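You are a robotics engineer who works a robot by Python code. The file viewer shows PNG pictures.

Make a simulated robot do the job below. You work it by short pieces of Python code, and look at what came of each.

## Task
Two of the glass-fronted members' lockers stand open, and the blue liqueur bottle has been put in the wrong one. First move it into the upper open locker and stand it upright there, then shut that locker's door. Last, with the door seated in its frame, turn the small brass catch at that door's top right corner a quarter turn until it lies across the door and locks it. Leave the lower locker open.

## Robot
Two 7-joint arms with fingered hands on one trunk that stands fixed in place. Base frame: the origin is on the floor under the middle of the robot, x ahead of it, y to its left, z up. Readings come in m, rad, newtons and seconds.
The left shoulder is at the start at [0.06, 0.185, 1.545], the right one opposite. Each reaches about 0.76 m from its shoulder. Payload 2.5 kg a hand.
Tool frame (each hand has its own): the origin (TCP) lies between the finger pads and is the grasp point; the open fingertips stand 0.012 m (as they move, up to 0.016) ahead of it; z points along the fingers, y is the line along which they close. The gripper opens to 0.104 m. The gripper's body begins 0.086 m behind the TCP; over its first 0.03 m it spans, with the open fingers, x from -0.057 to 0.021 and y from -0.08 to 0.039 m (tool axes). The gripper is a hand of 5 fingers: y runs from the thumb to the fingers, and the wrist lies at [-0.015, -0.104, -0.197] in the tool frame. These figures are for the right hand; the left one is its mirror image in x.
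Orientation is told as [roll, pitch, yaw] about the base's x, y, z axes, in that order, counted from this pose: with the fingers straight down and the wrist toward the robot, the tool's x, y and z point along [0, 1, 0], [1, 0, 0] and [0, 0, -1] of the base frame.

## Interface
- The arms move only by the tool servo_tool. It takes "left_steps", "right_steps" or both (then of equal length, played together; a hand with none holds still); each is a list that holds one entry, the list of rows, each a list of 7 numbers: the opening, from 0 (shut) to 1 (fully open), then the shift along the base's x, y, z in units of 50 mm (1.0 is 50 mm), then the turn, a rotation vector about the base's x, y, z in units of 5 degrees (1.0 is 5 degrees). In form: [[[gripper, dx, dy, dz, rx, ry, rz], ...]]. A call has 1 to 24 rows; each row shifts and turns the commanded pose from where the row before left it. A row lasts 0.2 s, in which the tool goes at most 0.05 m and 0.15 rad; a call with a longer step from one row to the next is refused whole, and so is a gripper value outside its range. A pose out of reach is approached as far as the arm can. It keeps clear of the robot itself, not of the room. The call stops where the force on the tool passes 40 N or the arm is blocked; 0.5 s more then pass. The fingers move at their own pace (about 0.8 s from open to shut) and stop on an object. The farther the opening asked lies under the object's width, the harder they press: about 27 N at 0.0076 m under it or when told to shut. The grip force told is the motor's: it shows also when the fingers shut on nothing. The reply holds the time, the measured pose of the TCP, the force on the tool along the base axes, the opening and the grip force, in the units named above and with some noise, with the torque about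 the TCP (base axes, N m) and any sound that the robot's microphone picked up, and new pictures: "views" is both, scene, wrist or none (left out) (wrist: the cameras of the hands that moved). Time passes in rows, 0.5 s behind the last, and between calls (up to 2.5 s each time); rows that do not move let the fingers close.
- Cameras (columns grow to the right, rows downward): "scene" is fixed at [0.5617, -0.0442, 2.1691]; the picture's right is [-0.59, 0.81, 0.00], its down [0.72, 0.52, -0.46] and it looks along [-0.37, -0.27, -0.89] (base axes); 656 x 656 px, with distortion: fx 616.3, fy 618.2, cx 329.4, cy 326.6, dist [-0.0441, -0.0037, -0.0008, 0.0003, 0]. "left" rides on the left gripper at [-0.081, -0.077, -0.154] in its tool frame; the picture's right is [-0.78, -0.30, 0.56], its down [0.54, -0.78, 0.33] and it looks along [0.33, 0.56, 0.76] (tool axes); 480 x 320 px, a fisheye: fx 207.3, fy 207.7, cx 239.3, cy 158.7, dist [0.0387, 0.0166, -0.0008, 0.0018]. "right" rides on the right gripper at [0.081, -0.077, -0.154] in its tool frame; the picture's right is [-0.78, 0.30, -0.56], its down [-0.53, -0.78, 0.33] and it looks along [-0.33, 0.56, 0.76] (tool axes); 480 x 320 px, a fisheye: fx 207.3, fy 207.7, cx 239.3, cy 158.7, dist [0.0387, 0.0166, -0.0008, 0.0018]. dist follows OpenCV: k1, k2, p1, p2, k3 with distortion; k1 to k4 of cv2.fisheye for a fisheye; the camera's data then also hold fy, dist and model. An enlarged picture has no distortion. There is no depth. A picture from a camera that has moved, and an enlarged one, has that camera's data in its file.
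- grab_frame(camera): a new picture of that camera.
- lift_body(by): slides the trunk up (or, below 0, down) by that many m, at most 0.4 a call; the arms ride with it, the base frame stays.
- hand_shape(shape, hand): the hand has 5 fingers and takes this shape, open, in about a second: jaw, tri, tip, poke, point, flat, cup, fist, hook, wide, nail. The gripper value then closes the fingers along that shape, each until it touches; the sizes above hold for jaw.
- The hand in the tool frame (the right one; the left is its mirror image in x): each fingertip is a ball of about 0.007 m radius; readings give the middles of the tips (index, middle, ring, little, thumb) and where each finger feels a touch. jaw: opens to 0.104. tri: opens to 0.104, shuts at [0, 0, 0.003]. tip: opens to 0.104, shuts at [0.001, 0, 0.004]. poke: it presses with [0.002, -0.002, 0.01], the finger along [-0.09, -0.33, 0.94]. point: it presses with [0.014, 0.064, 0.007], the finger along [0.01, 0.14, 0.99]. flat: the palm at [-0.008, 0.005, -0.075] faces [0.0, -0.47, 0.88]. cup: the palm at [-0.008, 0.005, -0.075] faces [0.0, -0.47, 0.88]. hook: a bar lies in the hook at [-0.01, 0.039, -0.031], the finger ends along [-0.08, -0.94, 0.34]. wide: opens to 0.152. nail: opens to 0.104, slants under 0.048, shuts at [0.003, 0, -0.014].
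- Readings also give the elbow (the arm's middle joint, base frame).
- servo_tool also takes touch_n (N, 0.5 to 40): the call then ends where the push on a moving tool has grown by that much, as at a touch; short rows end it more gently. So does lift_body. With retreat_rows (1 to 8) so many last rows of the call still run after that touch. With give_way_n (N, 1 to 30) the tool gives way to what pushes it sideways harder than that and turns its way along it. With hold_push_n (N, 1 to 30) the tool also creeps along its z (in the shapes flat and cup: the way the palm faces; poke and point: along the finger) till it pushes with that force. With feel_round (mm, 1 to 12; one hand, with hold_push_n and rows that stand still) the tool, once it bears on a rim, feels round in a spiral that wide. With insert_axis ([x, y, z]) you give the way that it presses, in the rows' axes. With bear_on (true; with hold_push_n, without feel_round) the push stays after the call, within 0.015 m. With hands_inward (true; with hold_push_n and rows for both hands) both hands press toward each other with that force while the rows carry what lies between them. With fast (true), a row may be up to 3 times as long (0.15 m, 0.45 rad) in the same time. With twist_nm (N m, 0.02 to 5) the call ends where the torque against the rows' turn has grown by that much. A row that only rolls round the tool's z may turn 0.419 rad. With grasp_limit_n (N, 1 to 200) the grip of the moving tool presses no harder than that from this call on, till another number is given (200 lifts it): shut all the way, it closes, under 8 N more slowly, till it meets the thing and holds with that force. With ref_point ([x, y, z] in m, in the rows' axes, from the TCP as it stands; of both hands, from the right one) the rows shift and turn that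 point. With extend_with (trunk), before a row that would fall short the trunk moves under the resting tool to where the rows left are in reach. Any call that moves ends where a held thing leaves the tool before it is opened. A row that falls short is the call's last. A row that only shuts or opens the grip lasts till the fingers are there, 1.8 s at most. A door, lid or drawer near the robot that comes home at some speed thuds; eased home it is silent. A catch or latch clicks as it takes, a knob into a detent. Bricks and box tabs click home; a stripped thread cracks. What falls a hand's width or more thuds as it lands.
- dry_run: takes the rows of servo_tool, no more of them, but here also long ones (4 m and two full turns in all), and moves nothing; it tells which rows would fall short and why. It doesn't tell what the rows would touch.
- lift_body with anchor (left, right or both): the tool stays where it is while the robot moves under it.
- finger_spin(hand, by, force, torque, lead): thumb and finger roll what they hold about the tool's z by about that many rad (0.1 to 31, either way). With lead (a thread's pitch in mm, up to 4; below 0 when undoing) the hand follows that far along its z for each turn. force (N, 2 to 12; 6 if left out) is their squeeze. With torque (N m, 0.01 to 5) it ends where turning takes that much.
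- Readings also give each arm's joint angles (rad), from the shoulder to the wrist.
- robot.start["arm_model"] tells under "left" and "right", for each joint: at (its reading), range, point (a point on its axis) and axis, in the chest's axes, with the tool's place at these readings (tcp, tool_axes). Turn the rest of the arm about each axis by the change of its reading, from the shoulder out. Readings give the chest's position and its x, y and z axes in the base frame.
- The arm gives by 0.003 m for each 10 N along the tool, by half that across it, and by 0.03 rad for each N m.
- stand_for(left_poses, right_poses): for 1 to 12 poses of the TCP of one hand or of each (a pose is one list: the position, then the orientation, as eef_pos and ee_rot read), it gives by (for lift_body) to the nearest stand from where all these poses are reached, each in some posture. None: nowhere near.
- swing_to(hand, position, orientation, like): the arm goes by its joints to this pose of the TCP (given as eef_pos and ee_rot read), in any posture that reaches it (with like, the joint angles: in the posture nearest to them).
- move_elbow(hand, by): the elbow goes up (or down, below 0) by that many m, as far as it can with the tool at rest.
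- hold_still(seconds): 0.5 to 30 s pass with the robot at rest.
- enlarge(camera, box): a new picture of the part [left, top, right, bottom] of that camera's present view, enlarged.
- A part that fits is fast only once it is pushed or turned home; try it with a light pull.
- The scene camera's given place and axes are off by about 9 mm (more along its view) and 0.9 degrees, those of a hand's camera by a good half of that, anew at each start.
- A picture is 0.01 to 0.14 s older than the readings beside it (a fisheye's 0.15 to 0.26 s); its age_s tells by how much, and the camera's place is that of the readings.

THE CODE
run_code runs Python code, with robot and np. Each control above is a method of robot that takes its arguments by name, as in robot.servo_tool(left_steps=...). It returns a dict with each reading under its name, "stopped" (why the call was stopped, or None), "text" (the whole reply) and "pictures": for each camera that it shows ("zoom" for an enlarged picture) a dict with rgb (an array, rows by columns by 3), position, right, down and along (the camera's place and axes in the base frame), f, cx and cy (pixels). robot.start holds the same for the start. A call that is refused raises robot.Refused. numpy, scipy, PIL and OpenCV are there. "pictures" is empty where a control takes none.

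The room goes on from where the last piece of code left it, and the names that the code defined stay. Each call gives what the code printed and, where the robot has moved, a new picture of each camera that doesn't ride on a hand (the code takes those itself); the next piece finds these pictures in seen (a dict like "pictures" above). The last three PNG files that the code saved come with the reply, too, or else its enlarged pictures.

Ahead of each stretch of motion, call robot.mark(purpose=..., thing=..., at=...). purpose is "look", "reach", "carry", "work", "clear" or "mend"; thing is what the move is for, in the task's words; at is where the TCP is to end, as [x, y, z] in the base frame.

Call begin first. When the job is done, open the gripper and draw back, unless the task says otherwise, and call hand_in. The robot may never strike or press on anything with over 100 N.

Request:
begin()

```text
The code runs in /workdir/runs/start0.
clock: 0.0
left_eef_pos: [0.3814, -0.041, 1.5366]
left_ee_rot: [0.0, 0.0, -0.002]
left_force: [0.5, 0.1, 0.0]
left_ft_torque: [0.01, -0.03, -0.03]
left_finger_gap: 0.1038
left_gripper_force: 0.1
left_shape: jaw
left_fingertips: [[-0.0062, 0.0579, 0.0031], [0.0115, 0.0587, 0.0037], [0.0279, 0.0605, 0.0002], [0.0435, 0.0566, -0.0188], [0.0005, -0.0594, 0.002]]
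left_joint angles: [2.344, 0.253, -1.628, 1.819, -1.457, 1.517, -1.583]
left_elbow: [0.2526, 0.2337, 1.7326]
right_eef_pos: [0.3194, -0.347, 1.5799]
right_ee_rot: [0.0, -0.001, -0.001]
right_force: [0.1, -1.3, -0.5]
right_ft_torque: [0.02, -0.01, -0.01]
right_finger_gap: 0.1035
right_gripper_force: 0.1
right_shape: jaw
right_fingertips: [[0.006, 0.0578, 0.0026], [-0.0112, 0.0587, 0.0036], [-0.0285, 0.0583, -0.0001], [-0.0422, 0.0557, -0.0194], [0.0, -0.059, 0.0017]]
right_joint angles: [0.681, 1.827, 0.134, 1.95, 1.873, -1.63, 0.4]
right_elbow: [0.0313, -0.4498, 1.6151]
trunk travel left (down, up): [-0.94, 0.0]
chest position: [0.0004, 0.0006, 1.5451]
chest axes: [[1.0, -0.0002, 0.0], [0.0002, 1.0, 0.0], [0.0, 0.0, 1.0]]
at 0 s; pictures: scene
```

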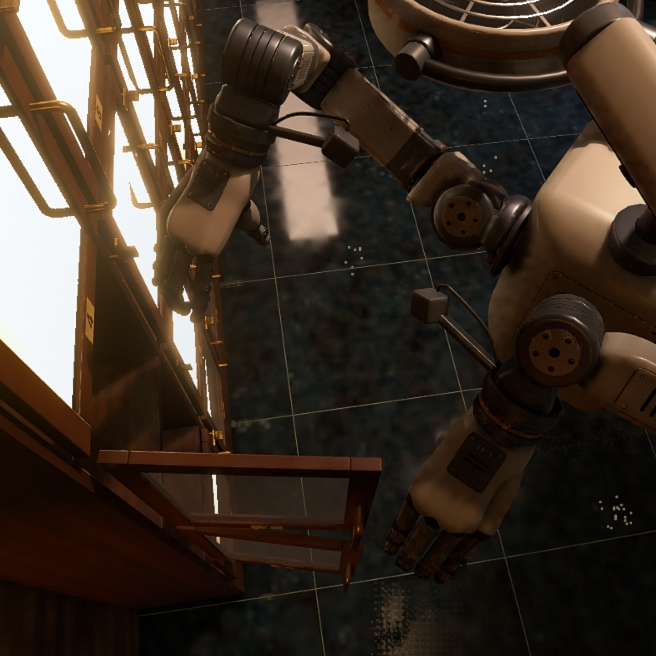

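```python
print(robot.start.keys())
print(robot.start['arm_model'])
print(robot.start['text'])
from PIL import Image
import cv2
def save(p,name,scale=1):
    im=Image.fromarray(p['rgb'])
    if scale!=1: im=im.resize((int(im.width*scale),int(im.height*scale)),Image.LANCZOS)
    im.save(name)
P={}
for c in ['left','right','scene']:
    r=robot.grab_frame(camera=c)
    p=r['pictures'][c]
    P[c+'0']=p
    print(c,{k:v for k,v in p.items() if k!='rgb'})
    save(p,c+'0.png',2 if c!='scene' else 1.5)
```

```text
dict_keys(['stopped', 'text', 'clock', 'left_eef_pos', 'left_ee_rot', 'left_force', 'left_ft_torque', 'left_finger_gap', 'left_gripper_force', 'left_shape', 'left_fingertips', 'left_joint angles', 'left_elbow', 'right_eef_pos', 'right_ee_rot', 'right_force', 'right_ft_torque', 'right_finger_gap', 'right_gripper_force', 'right_shape', 'right_fingertips', 'right_joint angles', 'right_elbow', 'trunk travel left (down, up)', 'chest position', 'chest axes', 'pictures', 'arm_model'])
{'left': {'at': [2.34363, 0.25377, -1.62857, 1.81898, -1.4577, 1.51582, -1.58319], 'range': [[-1.15192, 2.96706], [-0.40143, 2.56563], [-2.56563, 2.56563], [0.03491, 2.51327], [-2.86234, 2.86234], [-2.00713, 2.00713], [-3.00197, 3.00197]], 'point': [[0.06, 0.1262, 0.0], [0.06, 0.185, 0.0], [0.1161, 0.2053, 0.0547], [0.2515, 0.2334, 0.1851], [0.2695, 0.1505, 0.1959], [0.2771, -0.026, 0.1894], [0.3102, -0.026, 0.1455]], 'axis': [[0.0, -1.0, 0.0], [-0.6982, 0.0, 0.7159], [-0.693, -0.2511, -0.6758], [0.6866, 0.0558, -0.7249], [-0.0427, 0.9984, 0.0365], [0.7986, 0.0122, 0.6017], [-0.6018, 0.0001, 0.7987]], 'slides': [False, False, False, False, False, False, False], 'tcp': [0.3815, -0.041, -0.0078], 'tool_axes': [[0.0002, 1.0, 0.0], [1.0, -0.0002, 0.0], [0.0, 0.0, -1.0]]}, 'right': {'at': [0.68138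, 1.82736, 0.13404, 1.94901, 1.87256, -1.63014, 0.39985], 'range': [[-1.15192, 2.96706], [-0.40143, 2.56563], [-2.56563, 2.56563], [0.03491, 2.51327], [-2.86234, 2.86234], [-2.00713, 2.00713], [-3.00197, 3.00197]], 'point': [[0.06, -0.1262, 0.0], [0.06, -0.185, 0.0], [0.047, -0.2634, 0.016], [0.0305, -0.4455, 0.0677], [0.0908, -0.4309, 0.1267], [0.2143, -0.3622, 0.2329], [0.2474, -0.3622, 0.189]], 'axis': [[0.0, -1.0, 0.0], [-0.7767, 0.0, -0.6299], [-0.1599, -0.9673, 0.1971], [-0.7077, 0.2515, 0.6603], [0.6986, 0.3887, 0.6007], [0.3111, -0.9211, 0.2342], [0.6017, 0.0001, -0.7987]], 'slides': [False, False, False, False, False, False, False], 'tcp': [0.3187, -0.3471, 0.0357], 'tool_axes': [[-0.0001, 1.0, 0.0], [1.0, 0.0001, -0.0001], [-0.0001, 0.0, -1.0]]}}
clock: 0.0
left_eef_pos: [0.3814, -0.041, 1.5366]
left_ee_rot: [0.0, 0.0, -0.002]
left_force: [0.5, 0.1, 0.0]
left_ft_torque: [0.01, -0.03, -0.03]
left_finger_gap: 0.1038
left_gripper_force: 0.1
left_shape: jaw
left_fingertips: [[-0.0062, 0.0579, 0.0031], [0.0115, 0.0587, 0.0037], [0.0279, 0.0605, 0.0002], [0.0435, 0.0566, -0.0188], [0.0005, -0.0594, 0.002]]
left_joint angles: [2.344, 0.253, -1.628, 1.819, -1.457, 1.517, -1.583]
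left_elbow: [0.2526, 0.2337, 1.7326]
right_eef_pos: [0.3194, -0.347, 1.5799]
right_ee_rot: [0.0, -0.001, -0.001]
right_force: [0.1, -1.3, -0.5]
right_ft_torque: [0.02, -0.01, -0.01]
right_finger_gap: 0.1035
right_gripper_force: 0.1
right_shape: jaw
right_fingertips: [[0.006, 0.0578, 0.0026], [-0.0112, 0.0587, 0.0036], [-0.0285, 0.0583, -0.0001], [-0.0422, 0.0557, -0.0194], [0.0, -0.059, 0.0017]]
right_joint angles: [0.681, 1.827, 0.134, 1.95, 1.873, -1.63, 0.4]
right_elbow: [0.0313, -0.4498, 1.6151]
trunk travel left (down, up): [-0.94, 0.0]
chest position: [0.0004, 0.0006, 1.5451]
chest axes: [[1.0, -0.0002, 0.0], [0.0002, 1.0, 0.0], [0.0, 0.0, 1.0]]
left {'position': array([ 0.3053, -0.1216,  1.6911]), 'right': array([-0.2957, -0.7762, -0.5568]), 'down': array([-0.7778,  0.5341, -0.3314]), 'along': array([ 0.5546,  0.3351, -0.7616]), 'f': 207.3, 'cx': 239.3, 'cy': 158.7, 'fy': 207.7, 'dist': array([ 0.0387,  0.0166, -0.0008,  0.0018]), 'model': 'fisheye', 'age_s': 0.165}
right {'position': array([ 0.2409, -0.2647,  1.7342]), 'right': array([ 0.2945, -0.7772,  0.5562]), 'down': array([-0.7781, -0.5328, -0.3325]), 'along': array([ 0.5548, -0.3348, -0.7616]), 'f': 207.3, 'cx': 239.3, 'cy': 158.7, 'fy': 207.7, 'dist': array([ 0.0387,  0.0166, -0.0008,  0.0018]), 'model': 'fisheye', 'age_s': 0.207}
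scene {'position': array([ 0.5617, -0.0442,  2.1691]), 'right': array([-0.5888,  0.8083,  0.    ]), 'down': array([ 0.7177,  0.5229, -0.4599]), 'along': array([-0.3717, -0.2708, -0.888 ]), 'f': 616.3, 'cx': 329.4, 'cy': 326.6, 'fy': 618.2, 'dist': array([-0.0441, -0.0037, -0.0008,  0.0003,  0.    ]), 'model': 'radial', 'age_s': 0.071}
at 0 s; pictures: left0.png, right0.png, scene0.png
```

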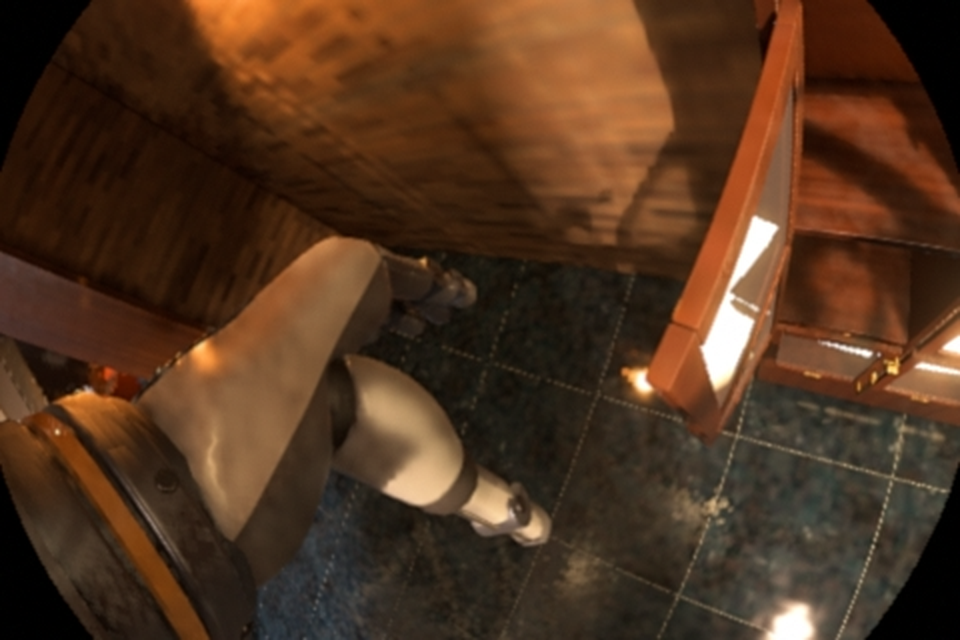

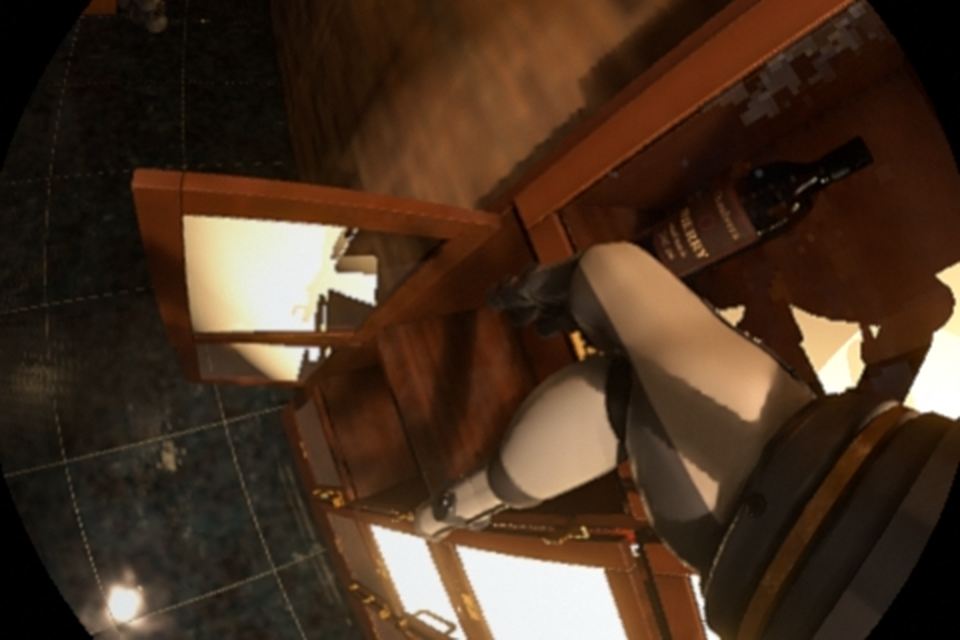

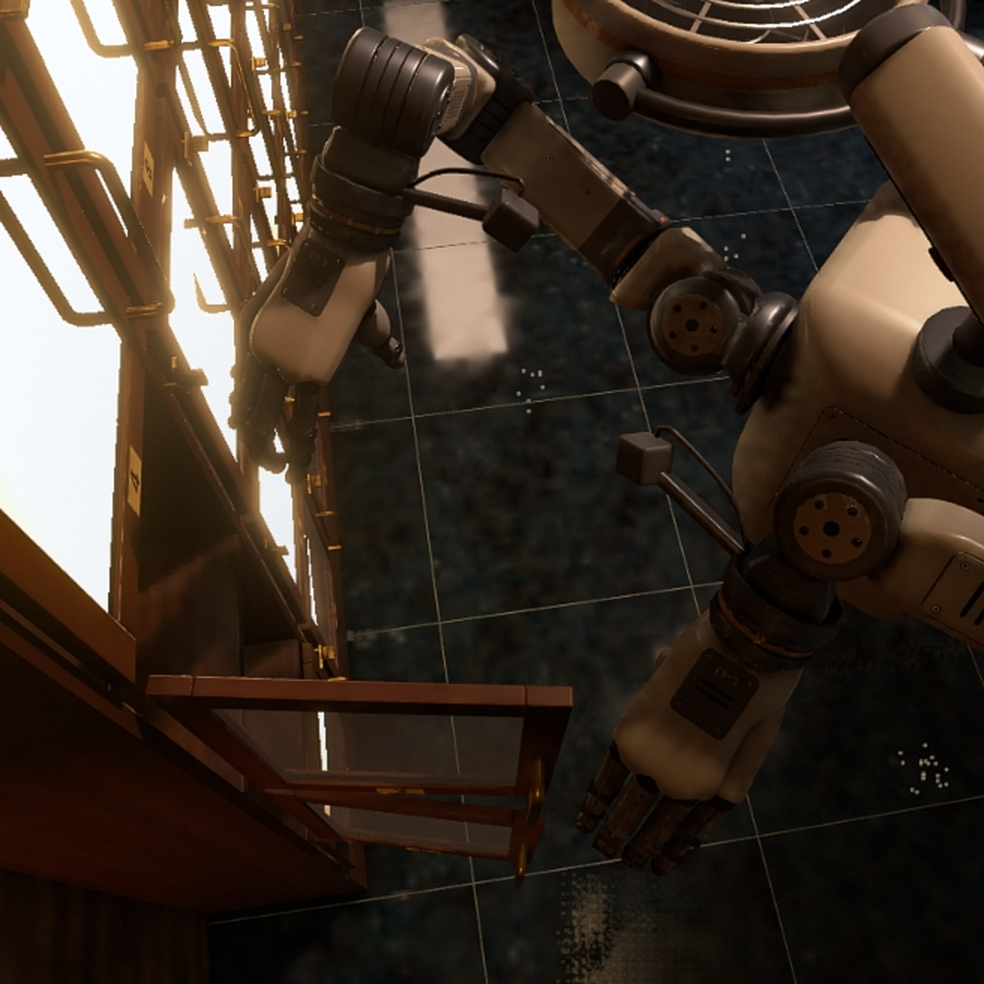

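```python
from scipy.spatial.transform import Rotation as Rot
from scipy.optimize import least_squares
np.set_printoptions(precision=4,suppress=True)
def ray(p,u,v):
    fx=p['f']; fy=p.get('fy',fx)
    m=p.get('model',None)
    K=np.array([[fx,0,p['cx']],[0,fy,p['cy']],[0,0,1.]])
    if m=='fisheye':
        x=(u-p['cx'])/fx; y=(v-p['cy'])/fy
        td=np.hypot(x,y); k=p['dist']; t=td
        for _ in range(30):
            g=t*(1+k[0]*t**2+k[1]*t**4+k[2]*t**6+k[3]*t**8)-td
            dg=1+3*k[0]*t**2+5*k[1]*t**4+7*k[2]*t**6+9*k[3]*t**8
            t-=g/dg
        d=np.array([np.sin(t)*x/max(td,1e-9),np.sin(t)*y/max(td,1e-9),np.cos(t)])
    elif m=='radial':
        q=cv2.undistortPoints(np.array([[[u,v]]],float),K,np.array(p['dist'],float))[0,0]
        d=np.array([q[0],q[1],1.])
    else:
        d=np.array([(u-p['cx'])/fx,(v-p['cy'])/fy,1.])
    w=d[0]*p['right']+d[1]*p['down']+d[2]*p['along']
    return np.array(p['position']),w/np.linalg.norm(w)
def proj(p,X):
    X=np.asarray(X,float)-p['position']
    c=np.array([X@p['right'],X@p['down'],X@p['along']])
    fx=p['f']; fy=p.get('fy',fx); m=p.get('model',None)
    if m=='fisheye':
        r=np.hypot(c[0],c[1]); t=np.arctan2(r,c[2]); k=p['dist']
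        td=t*(1+k[0]*t**2+k[1]*t**4+k[2]*t**6+k[3]*t**8)
        return np.array([p['cx']+fx*td*c[0]/r,p['cy']+fy*td*c[1]/r])
    x,y=c[0]/c[2],c[1]/c[2]
    if m=='radial':
        k1,k2,p1,p2,k3=p['dist']; r2=x*x+y*y; s=1+k1*r2+k2*r2**2+k3*r2**3
        x,y=x*s+2*p1*x*y+p2*(r2+2*x*x), y*s+p1*(r2+2*y*y)+2*p2*x*y
    return np.array([p['cx']+fx*x,p['cy']+fy*y])
def tri(obs):
    A=np.zeros((3,3));b=np.zeros(3);rs=[]
    for p,u,v in obs:
        o,d=ray(p,u,v); M=np.eye(3)-np.outer(d,d); A+=M;b+=M@o; rs.append((o,d))
    X=np.linalg.solve(A,b)
    return X,np.array([np.linalg.norm(np.cross(X-o,d)) for o,d in rs])
def onplane(p,u,v,n,c):
    o,d=ray(p,u,v); n=np.asarray(n,float); return o+d*(c-o@n)/(d@n)
def onz(p,u,v,z): return onplane(p,u,v,[0,0,1],z)
def gam(rgb,g=0.6):
    return (255*(rgb/255.)**g).astype(np.uint8)
def zoom(cam,box,name,g=0.65):
    r=robot.enlarge(camera=cam,box=box); p=r['pictures']['zoom']; P[name]=p
    Image.fromarray(gam(p['rgb'],g)).save(name+'.png'); print(name,p['rgb'].shape,{k:v for k,v in p.items() if k!='rgb'}); return p
for (u,v) in [(243,590),(232,422),(140,612),(222,285),(300,415),(294,276)]:
    print((u,v),onz(P['scene0'],u,v,0))
zoom('scene',[60,380,400,656],'z1')
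zoom('scene',[60,220,280,460],'z2')
zoom('scene',[0,0,260,260],'z3')
```

```text
(243, 590) [ 0.6031 -0.3641  0.    ]
(232, 422) [ 0.1833 -0.7632  0.    ]
(140, 612) [ 0.8541 -0.5902  0.    ]
(222, 285) [-0.2413 -1.1758  0.    ]
(300, 415) [ 0.0141 -0.5775  0.    ]
(294, 276) [-0.45   -0.9626  0.    ]
z1 (656, 656, 3) {'position': array([ 0.5617, -0.0442,  2.1691]), 'right': array([-0.5888,  0.8083,  0.    ]), 'down': array([ 0.7177,  0.5229, -0.4599]), 'along': array([-0.3717, -0.2708, -0.888 ]), 'f': 1162.6, 'cx': 520.8, 'cy': 11.2, 'age_s': 0.071}
z2 (656, 656, 3) {'position': array([ 0.5617, -0.0442,  2.1691]), 'right': array([-0.5888,  0.8083,  0.    ]), 'down': array([ 0.7177,  0.5229, -0.4599]), 'along': array([-0.3717, -0.2708, -0.888 ]), 'f': 1671.6, 'cx': 764.6, 'cy': 290.8, 'age_s': 0.071}
z3 (656, 656, 3) {'position': array([ 0.5617, -0.0442,  2.1691]), 'right': array([-0.5888,  0.8083,  0.    ]), 'down': array([ 0.7177,  0.5229, -0.4599]), 'along': array([-0.3717, -0.2708, -0.888 ]), 'f': 1502.0, 'cx': 825.1, 'cy': 816.3, 'age_s': 0.071}
at 0 s; pictures: z1.png, z2.png, z3.png
```

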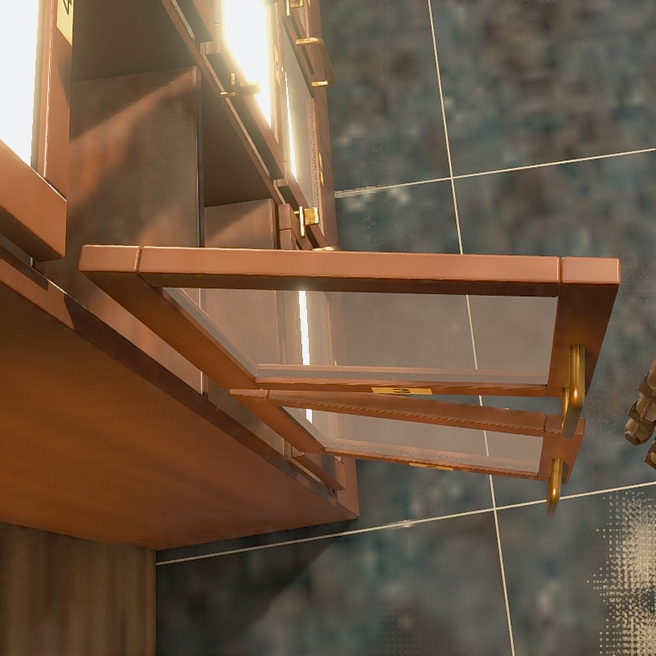

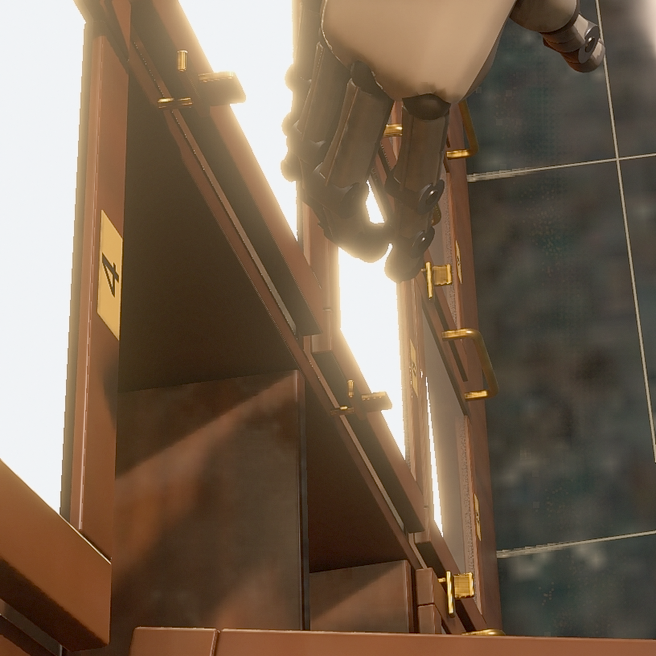

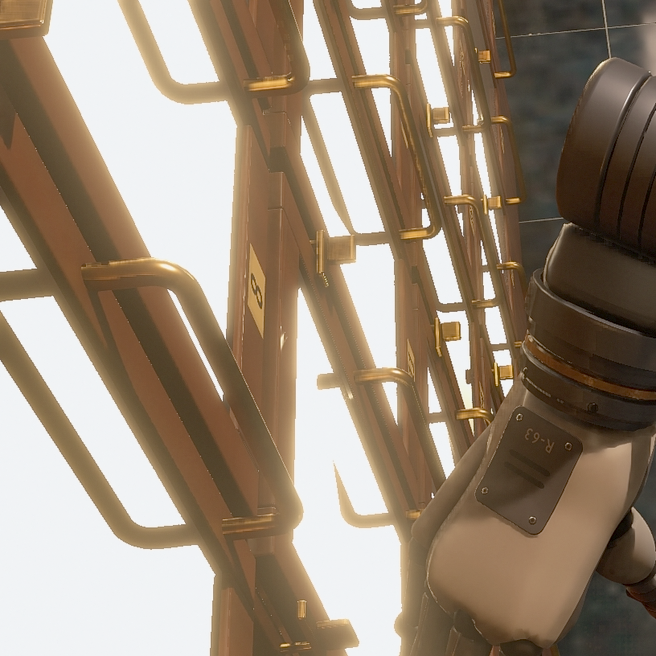

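```python
zoom('right',[50,50,300,300],'zr1')
zoom('left',[290,0,480,240],'zl1')
zoom('right',[180,120,380,320],'zr2')
```

```text
zr1 (480, 480, 3) {'position': array([ 0.2409, -0.2647,  1.7342]), 'right': array([ 0.2945, -0.7772,  0.5562]), 'down': array([-0.7781, -0.5328, -0.3325]), 'along': array([ 0.5548, -0.3348, -0.7616]), 'f': 259.1, 'cx': 383.0, 'cy': 199.1, 'age_s': 0.207}
zl1 (480, 480, 3) {'position': array([ 0.3053, -0.1216,  1.6911]), 'right': array([-0.2957, -0.7762, -0.5568]), 'down': array([-0.7778,  0.5341, -0.3314]), 'along': array([ 0.5546,  0.3351, -0.7616]), 'f': 111.9, 'cx': 239.8, 'cy': 239.8, 'age_s': 0.165}
zr2 (480, 480, 3) {'position': array([ 0.2409, -0.2647,  1.7342]), 'right': array([ 0.2945, -0.7772,  0.5562]), 'down': array([-0.7781, -0.5328, -0.3325]), 'along': array([ 0.5548, -0.3348, -0.7616]), 'f': 358.4, 'cx': 128.3, 'cy': 78.0, 'age_s': 0.207}
at 0 s; pictures: zr1.png, zl1.png, zr2.png
```

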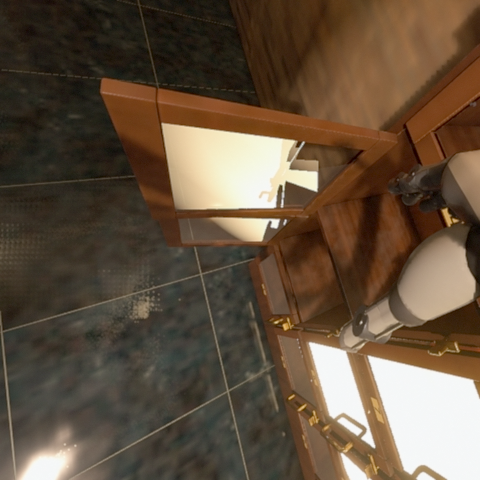

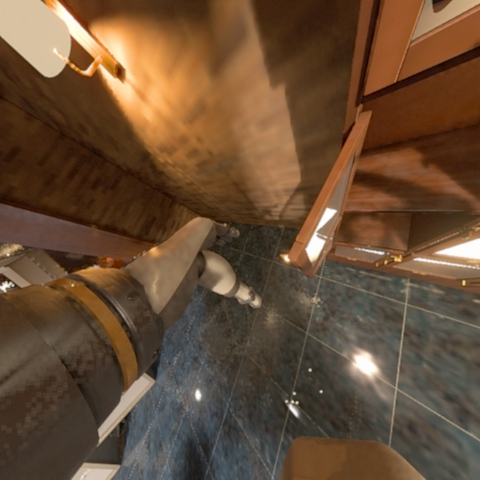

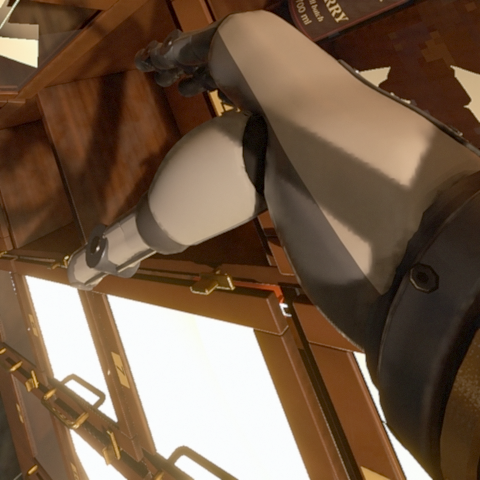

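```python
R0=P['right0'];L0=P['left0'];S0=P['scene0']
print('free top outer',tri([(P['z1'],620,284),(P['zr1'],102,79)]))
print('free top inner',tri([(P['z1'],620,259),(P['zr1'],101,93)]))
print('hinge top outer',tri([(P['z1'],80,270),(P['zr1'],396,134)]))
print('hinge top inner',tri([(P['z1'],83,246),(P['zr1'],394,143)]))
print('joint inner',tri([(P['z1'],561,257),(P['zr1'],157,100),(L0,697/2,330/2)]))
print('shelf upper right front',tri([(P['z2'],300,372),(P['zr2'],87,243)]))
print('catch upper',tri([(P['z2'],240,88),(P['zr2'],205,291)]))
for b in [[260,240,320,300],[300,40,440,180]]:
    zoom('right',b,'zr_%d'%b[0])
zoom('scene',[100,220,160,280],'z4')
```

```text
free top outer (array([ 0.3783, -0.0974,  1.4606]), array([0.0043, 0.0043]))
free top inner (array([ 0.3659, -0.1063,  1.4615]), array([0.0039, 0.0039]))
hinge top outer (array([ 0.5695, -0.3713,  1.4569]), array([0.004, 0.004]))
hinge top inner (array([ 0.5574, -0.3797,  1.4514]), array([0.0073, 0.0073]))
joint inner (array([ 0.3847, -0.1378,  1.463 ]), array([0.0048, 0.005 , 0.0052]))
shelf upper right front (array([ 0.3524, -0.6059,  1.0674]), array([0.0063, 0.0063]))
catch upper (array([ 0.3047, -0.5955,  1.3918]), array([0.0019, 0.0019]))
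zr_260 (480, 480, 3) {'position': array([ 0.2409, -0.2647,  1.7342]), 'right': array([ 0.2945, -0.7772,  0.5562]), 'down': array([-0.7781, -0.5328, -0.3325]), 'along': array([ 0.5548, -0.3348, -0.7616]), 'f': 1150.4, 'cx': -93.4, 'cy': -473.5, 'age_s': 0.207}
zr_300 (480, 480, 3) {'position': array([ 0.2409, -0.2647,  1.7342]), 'right': array([ 0.2945, -0.7772,  0.5562]), 'down': array([-0.7781, -0.5328, -0.3325]), 'along': array([ 0.5548, -0.3348, -0.7616]), 'f': 393.9, 'cx': -118.9, 'cy': 388.7, 'age_s': 0.207}
z4 (656, 656, 3) {'position': array([ 0.5617, -0.0442,  2.1691]), 'right': array([-0.5888,  0.8083,  0.    ]), 'down': array([ 0.7177,  0.5229, -0.4599]), 'along': array([-0.3717, -0.2708, -0.888 ]), 'f': 6619.7, 'cx': 2482.7, 'cy': 1152.6, 'age_s': 0.071}
at 0 s; pictures: zr_260.png, zr_300.png, z4.png
```

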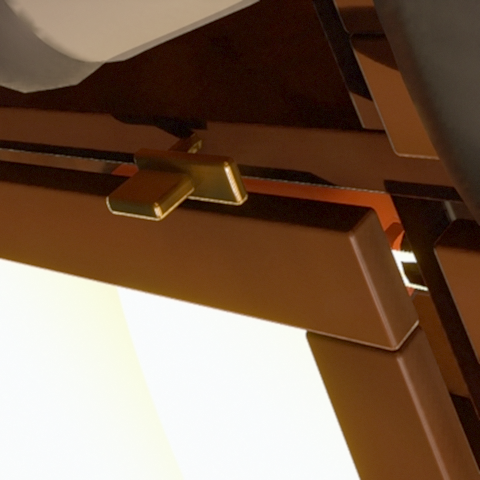

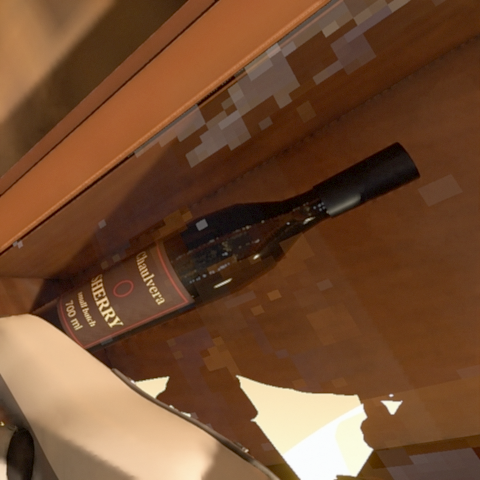

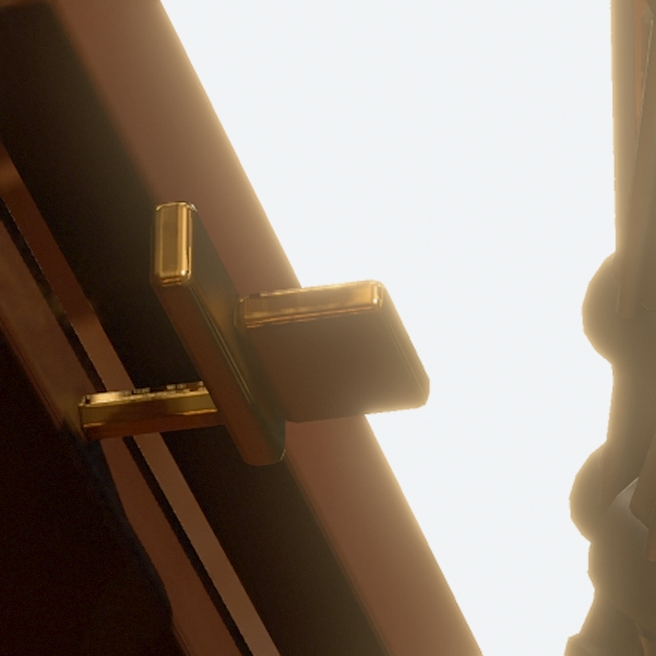

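```python
th=np.radians(43.9)
U=np.array([-np.cos(th),-np.sin(th),0]); N=np.array([-np.sin(th),np.cos(th),0]); Z=np.array([0,0,1.])
def L(X): X=np.asarray(X); return np.array([X@U,X@N,X[2]])
def W(a,b,z): return a*U+b*N+z*Z
zoom('right',[135,150,255,270],'zr3',0.5)
zoom('left',[370,90,475,195],'zl3',0.5)
zoom('scene',[130,400,260,600],'z5',0.5)
```

```text
zr3 (480, 480, 3) {'position': array([ 0.2409, -0.2647,  1.7342]), 'right': array([ 0.2945, -0.7772,  0.5562]), 'down': array([-0.7781, -0.5328, -0.3325]), 'along': array([ 0.5548, -0.3348, -0.7616]), 'f': 704.0, 'cx': 420.9, 'cy': 31.8, 'age_s': 0.207}
zl3 (480, 480, 3) {'position': array([ 0.3053, -0.1216,  1.6911]), 'right': array([-0.2957, -0.7762, -0.5568]), 'down': array([-0.7778,  0.5341, -0.3314]), 'along': array([ 0.5546,  0.3351, -0.7616]), 'f': 405.8, 'cx': -290.3, 'cy': 294.8, 'age_s': 0.165}
z5 (656, 656, 3) {'position': array([ 0.5617, -0.0442,  2.1691]), 'right': array([-0.5888,  0.8083,  0.    ]), 'down': array([ 0.7177,  0.5229, -0.4599]), 'along': array([-0.3717, -0.2708, -0.888 ]), 'f': 1986.7, 'cx': 766.4, 'cy': -236.4, 'age_s': 0.071}
at 0 s; pictures: zr3.png, zl3.png, z5.png
```

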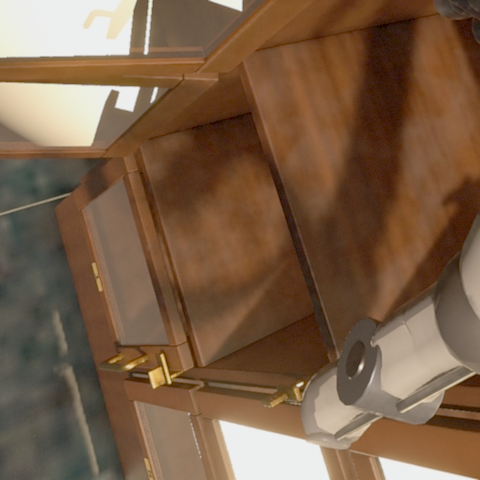

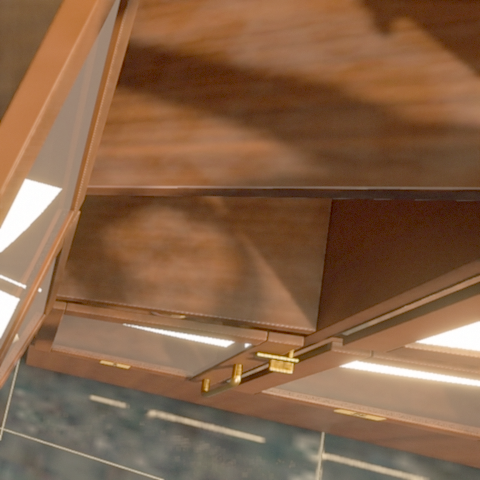

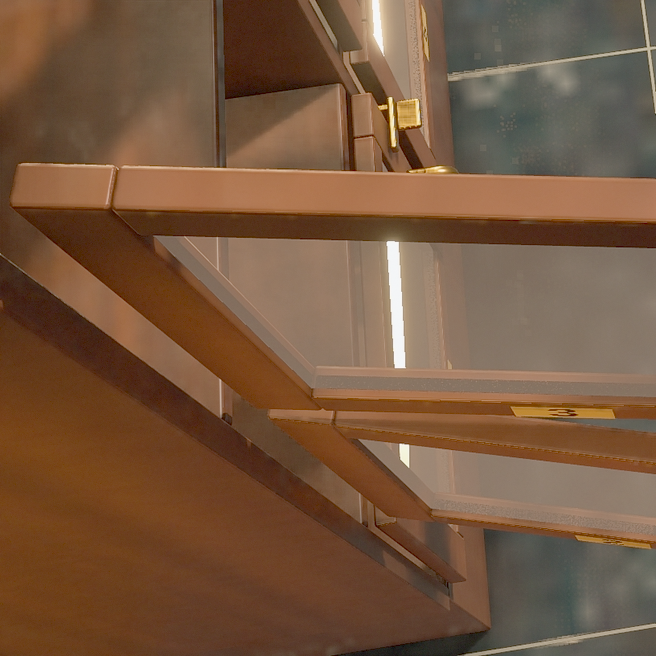

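```python
def T(name,obs):
    X,e=tri(obs); print(name,X,'L',L(X),e); return X
T('lower shelf right front',[(P['z5'],342,84),(P['zr3'],200,366),(P['zl3'],317,332)])
T('upper shelf left front',[(P['z5'],220,414),(P['zr3'],246,58)])
T('lower shelf left front',[(P['z5'],362,524),(P['zr3'],140,142),(P['zl3'],58,299)])
T('upper shelf right front',[(P['z2'],300,372),(P['zr3'],343,377)])
T('lower door hinge top',[(P['z5'],270,412),(P['zr3'],217,77)])
T('lower door free top',[(P['z1'],584,420),(P['zr1'],176,215)])
T('upper door free bottom',[(P['z1'],584,398),(P['zr1'],176,212)])
T('bottom catch',[(P['z5'],419,112),(P['zr3'],152,380),(P['zl3'],281,371)])
for nm,pp,uv in [('floor corner',P['z5'],(490,630)),('floor back',P['z1'],(156,550))]:
    print(nm,L(onz(pp,*uv,0)))
for uv in [(200,366),(315,316),(252,112)]:
    print(L(onz(P['zr3'],*uv,0.66)))
for k in ['left_eef_pos','right_eef_pos','left_elbow','right_elbow']: print(k,L(robot.start[k]))
```

```text
lower shelf right front [ 0.3398 -0.6318  0.5989] L [ 0.1933 -0.6908  0.5989] [0.0094 0.01   0.0133]
upper shelf left front [ 0.5882 -0.3915  1.0372] L [-0.1524 -0.69    1.0372] [0.0035 0.0035]
lower shelf left front [ 0.5841 -0.3968  0.5851] L [-0.1458 -0.6909  0.5851] [0.0119 0.0139 0.0234]
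upper shelf right front [ 0.343  -0.6364  1.0189] L [ 0.1941 -0.6964  1.0189] [0.0015 0.0015]
lower door hinge top [ 0.5713 -0.3816  0.9947] L [-0.1471 -0.6711  0.9947] [0.0044 0.0044]
lower door free top [ 0.3987 -0.1019  0.9933] L [-0.2166 -0.3499  0.9933] [0.0116 0.0116]
upper door free bottom [ 0.3912 -0.1103  1.0523] L [-0.2054 -0.3508  1.0523] [0.0114 0.0114]
bottom catch [ 0.3056 -0.6027  0.4881] L [ 0.1977 -0.6462  0.4881] [0.0082 0.0079 0.0117]
floor corner [-0.1929 -0.6763  0.    ]
floor back [-0.1955 -1.0207  0.    ]
[ 0.1783 -0.6644  0.66  ]
[ 0.184  -0.8493  0.66  ]
[-0.1513 -0.847   0.66  ]
left_eef_pos [-0.2464 -0.294   1.5366]
right_eef_pos [ 0.0105 -0.4715  1.5799]
left_elbow [-0.3441 -0.0068  1.7326]
right_elbow [ 0.2893 -0.3458  1.6151]
at 0 s; pictures: none, as the robot has not moved
```

```python
RB=np.array([[0,1,0],[1,0,0],[0,0,-1.]]).T
def rpy2R(r): return Rot.from_euler('xyz',r).as_matrix()@RB
def R2rpy(R): return Rot.from_matrix(R@RB.T).as_euler('xyz')
AM=robot.start['arm_model']
def fk(q,side='right',chest=(0,0,1.545)):
    m=AM[side]; R=np.eye(3); t=np.zeros(3); pts=[]
    for i in range(7):
        p=np.array(m['point'][i]); ax=np.array(m['axis'][i]); ax=ax/np.linalg.norm(ax)
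        pts.append(R@p+t+chest)
        Ri=Rot.from_rotvec(ax*(q[i]-m['at'][i])).as_matrix()
        t=R@(p-Ri@p)+t; R=R@Ri
    return R@np.array(m['tcp'])+t+chest, R@np.array(m['tool_axes']).T, np.array(pts)
def ik(pos,R,q0,side='right',chest=(0,0,1.545),w=0.01):
    lo,hi=np.array(AM[side]['range']).T
    def f(q):
        p,Rq,_=fk(q,side,chest)
        return np.r_[(p-pos)*5,Rot.from_matrix(Rq@R.T).as_rotvec(),w*(q-q0)]
    s=least_squares(f,np.clip(q0,lo+0.021,hi-0.021),bounds=(lo+0.02,hi-0.02))
    return s.x,np.linalg.norm(s.fun[:3])/5,np.linalg.norm(s.fun[3:6])
ST=dict(robot.start)
def upd(r):
    for k,v in r.items():
        if k not in('pictures',): ST[k]=v
    return r
def pose(side='right'): return np.array(ST[side+'_eef_pos']),rpy2R(ST[side+'_ee_rot'])
def Rside(yawdeg,pitchdeg=0):
    # thumb-up grasp; tool z = into the locker, turned left by yawdeg, pitched down by pitchdeg about the locker's u
    f=Rot.from_rotvec(Z*np.radians(yawdeg)).apply(-N)
    R=np.array([Z,np.cross(f,Z),f]).T
    return Rot.from_rotvec(-U*np.radians(pitchdeg)).as_matrix()@R
def seg(p0,R0,p1,R1,g0,g1,n=None,ease=True,vmax=0.045,wmax=0.135):
    rv=Rot.from_matrix(R1@R0.T).as_rotvec(); d=np.asarray(p1)-p0
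    k=1.35 if ease else 1
    if n is None: n=int(max(1,np.ceil(k*max(np.linalg.norm(d)/vmax,np.linalg.norm(rv)/wmax))))
    t=np.arange(n+1)/n
    s=t-0.35*np.sin(2*np.pi*t)/(2*np.pi) if ease else t
    return [[float(g0+(g1-g0)*s[i+1])]+list((s[i+1]-s[i])*d/0.05)+list(np.degrees((s[i+1]-s[i])*rv)/5) for i in range(n)]
def show(r,side='right'):
    upd(r); p,R=pose(side)
    print('stopped',r.get('stopped'),'| L',L(p),'rpy',r[side+'_ee_rot'],'F(L)',L(r[side+'_force']),'T',r[side+'_ft_torque'],'gap',r[side+'_finger_gap'],'gf',r[side+'_gripper_force'])
    print(' q',r[side+'_joint angles'],'elbow L',L(r[side+'_elbow']),'chest',r['chest position'])
    for l in r['text'].split('\n'):
        if not any(l.startswith(k) for k in ['clock','left_e','left_f','left_g','left_s','left_j','right_e','right_force','right_ft','right_finger_gap','right_fingertips','right_g','right_s','right_j','trunk','chest']): print('  >',l)
print(fk(ST['right_joint angles'])[0], Rside(30,10))
p0,R0_=pose('right'); q=np.array(ST['right_joint angles'])
pT=W(0.03,-0.54,1.42); RT=Rside(30)
rows=seg(p0,R0_,pT,RT,1,1); print(len(rows))
p=p0.copy();R=R0_.copy()
for r in rows:
    p=p+np.array(r[1:4])*0.05; R=Rot.from_rotvec(np.radians(np.array(r[4:])*5)).as_matrix()@R
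    q,e1,e2=ik(p,R,q); pts=fk(q)[2]
    print(q.round(2),round(e1,4),round(e2,3),'elb',L(pts[3]).round(2),'wr',L(pts[5]).round(2),'cam',L(p+R@[0.081,-0.077,-0.154]).round(2))
print(robot.dry_run(right_steps=[rows])['text'])
for b in [-0.85,-0.88,-0.9,-0.92]:
    print(b,robot.stand_for(right_poses=[list(W(0.03,b,0.69))+list(R2rpy(Rside(32)))])['text'])
```

```text
[ 0.3187 -0.3468  1.5804] [[ 0.1204 -0.2826  0.9517]
 [-0.1251 -0.9553 -0.2678]
 [ 0.9848 -0.0868 -0.1504]]
23
[ 0.87  1.8  -0.04  1.99  1.83 -1.61  0.45] 0.0 0.0 elb [ 0.29 -0.34  1.6 ] wr [ 0.1  -0.41  1.77] cam [ 0.01 -0.36  1.73]
[ 1.03  1.86 -0.24  2.03  1.85 -1.51  0.48] 0.0 0.0 elb [ 0.3  -0.33  1.6 ] wr [ 0.11 -0.4   1.76] cam [ 0.02 -0.36  1.72]
[ 1.13  1.93 -0.39  2.08  1.85 -1.41  0.51] 0.0 0.0 elb [ 0.31 -0.31  1.6 ] wr [ 0.12 -0.4   1.75] cam [ 0.02 -0.36  1.72]
[ 1.21  2.   -0.51  2.12  1.85 -1.31  0.55] 0.0 0.0 elb [ 0.32 -0.29  1.6 ] wr [ 0.13 -0.4   1.73] cam [ 0.03 -0.36  1.71]
[ 1.28  2.07 -0.62  2.18  1.84 -1.2   0.6 ] 0.0 0.0 elb [ 0.33 -0.27  1.59] wr [ 0.13 -0.39  1.72] cam [ 0.03 -0.36  1.7 ]
[ 1.34  2.14 -0.73  2.24  1.8  -1.09  0.67] 0.0 0.0 elb [ 0.34 -0.26  1.59] wr [ 0.14 -0.38  1.7 ] cam [ 0.03 -0.36  1.69]
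[ 1.38  2.2  -0.83  2.3   1.74 -0.97  0.75] 0.0 0.0 elb [ 0.35 -0.24  1.59] wr [ 0.15 -0.38  1.68] cam [ 0.04 -0.36  1.68]
[ 1.43  2.27 -0.94  2.37  1.65 -0.86  0.87] 0.0 0.0 elb [ 0.35 -0.22  1.58] wr [ 0.15 -0.37  1.66] cam [ 0.04 -0.36  1.67]
[ 1.47  2.33 -1.05  2.44  1.51 -0.75  1.03] 0.0 0.0 elb [ 0.35 -0.21  1.57] wr [ 0.15 -0.36  1.64] cam [ 0.05 -0.36  1.66]
[ 1.54  2.36 -1.19  2.49  1.31 -0.69  1.22] 0.0012 0.006 elb [ 0.35 -0.2   1.56] wr [ 0.16 -0.36  1.62] cam [ 0.05 -0.36  1.64]
[ 1.6   2.38 -1.32  2.49  1.18 -0.62  1.34] 0.0083 0.045 elb [ 0.36 -0.19  1.54] wr [ 0.16 -0.36  1.59] cam [ 0.05 -0.36  1.63]
[ 1.68  2.4  -1.48  2.49  1.   -0.56  1.49] 0.0149 0.078 elb [ 0.35 -0.19  1.53] wr [ 0.17 -0.36  1.57] cam [ 0.06 -0.36  1.61]
[ 1.8   2.43 -1.66  2.49  0.77 -0.52  1.65] 0.0208 0.104 elb [ 0.35 -0.18  1.5 ] wr [ 0.17 -0.36  1.54] cam [ 0.06 -0.36  1.6 ]
[ 1.95  2.48 -1.88  2.49  0.5  -0.5   1.82] 0.0253 0.121 elb [ 0.34 -0.18  1.46] wr [ 0.17 -0.36  1.51] cam [ 0.06 -0.36  1.59]
[ 2.1   2.55 -2.09  2.49  0.18 -0.5   2.01] 0.028 0.128 elb [ 0.33 -0.17  1.43] wr [ 0.16 -0.36  1.48] cam [ 0.06 -0.36  1.57]
[ 2.12  2.55 -2.28  2.49 -0.31 -0.57  2.44] 0.0284 0.124 elb [ 0.33 -0.17  1.42] wr [ 0.14 -0.35  1.45] cam [ 0.05 -0.36  1.56]
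[ 2.19  2.55 -2.46  2.49 -0.59 -0.71  2.64] 0.0266 0.113 elb [ 0.32 -0.18  1.41] wr [ 0.12 -0.34  1.43] cam [ 0.05 -0.36  1.55]
[ 2.24  2.55 -2.55  2.49 -0.68 -0.81  2.72] 0.0236 0.098 elb [ 0.31 -0.18  1.4 ] wr [ 0.11 -0.34  1.42] cam [ 0.05 -0.36  1.54]
[ 2.24  2.55 -2.55  2.49 -0.66 -0.84  2.77] 0.0228 0.098 elb [ 0.31 -0.18  1.4 ] wr [ 0.11 -0.34  1.42] cam [ 0.05 -0.36  1.53]
[ 2.24  2.55 -2.55  2.49 -0.64 -0.87  2.81] 0.0243 0.112 elb [ 0.31 -0.18  1.4 ] wr [ 0.11 -0.34  1.42] cam [ 0.05 -0.37  1.52]
[ 2.25  2.55 -2.55  2.49 -0.62 -0.89  2.84] 0.027 0.131 elb [ 0.31 -0.18  1.4 ] wr [ 0.1  -0.34  1.42] cam [ 0.04 -0.37  1.51]
[ 2.26  2.55 -2.55  2.49 -0.59 -0.92  2.87] 0.0303 0.152 elb [ 0.31 -0.18  1.39] wr [ 0.1  -0.34  1.42] cam [ 0.04 -0.37  1.51]
[ 2.27  2.55 -2.55  2.49 -0.57 -0.95  2.9 ] 0.034 0.175 elb [ 0.31 -0.18  1.39] wr [ 0.1  -0.34  1.42] cam [ 0.04 -0.37  1.5 ]
right hand would fall short: row 11, 12, 13, 14, 15, 16, 17, 18, 19, 20, 22, 23 (row 11: joint 4 at its end (1 is at the shoulder); short by 0.008 m and 0.105 rad; another posture of the arm reaches the last pose; with extend_with the robot looks for a place from which the rows are in reach)
right fingertips at the last pose, as now bent (base frame): [[0.339, -0.467, 1.427], [0.34, -0.468, 1.41], [0.336, -0.467, 1.393], [0.319, -0.46, 1.378], [0.371, -0.354, 1.421]]
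-0.85 by: -0.8
-0.88 by: -0.8
-0.9 by: None
-0.92 by: None
at 0 s; pictures: scene
```

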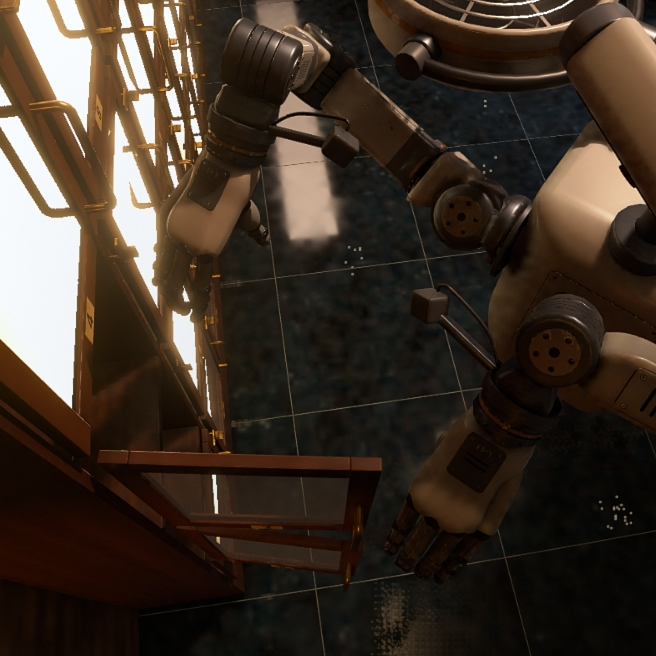

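```python
zoom('right',[165,170,225,240],'zr4',0.5)
zoom('left',[385,115,460,175],'zl4',0.5)
zoom('left',[380,10,480,130],'zl5',0.6)
```

```text
zr4 (480, 480, 3) {'position': array([ 0.2409, -0.2647,  1.7342]), 'right': array([ 0.2945, -0.7772,  0.5562]), 'down': array([-0.7781, -0.5328, -0.3325]), 'along': array([ 0.5548, -0.3348, -0.7616]), 'f': 1291.0, 'cx': 536.6, 'cy': -70.9, 'age_s': 0.207}
zl4 (480, 480, 3) {'position': array([ 0.3053, -0.1216,  1.6911]), 'right': array([-0.2957, -0.7762, -0.5568]), 'down': array([-0.7778,  0.5341, -0.3314]), 'along': array([ 0.5546,  0.3351, -0.7616]), 'f': 609.3, 'cx': -501.5, 'cy': 301.1, 'age_s': 0.165}
zl5 (480, 480, 3) {'position': array([ 0.3053, -0.1216,  1.6911]), 'right': array([-0.2957, -0.7762, -0.5568]), 'down': array([-0.7778,  0.5341, -0.3314]), 'along': array([ 0.5546,  0.3351, -0.7616]), 'f': 242.0, 'cx': -39.1, 'cy': 518.8, 'age_s': 0.165}
at 0 s; pictures: zr4.png, zl4.png, zl5.png
```

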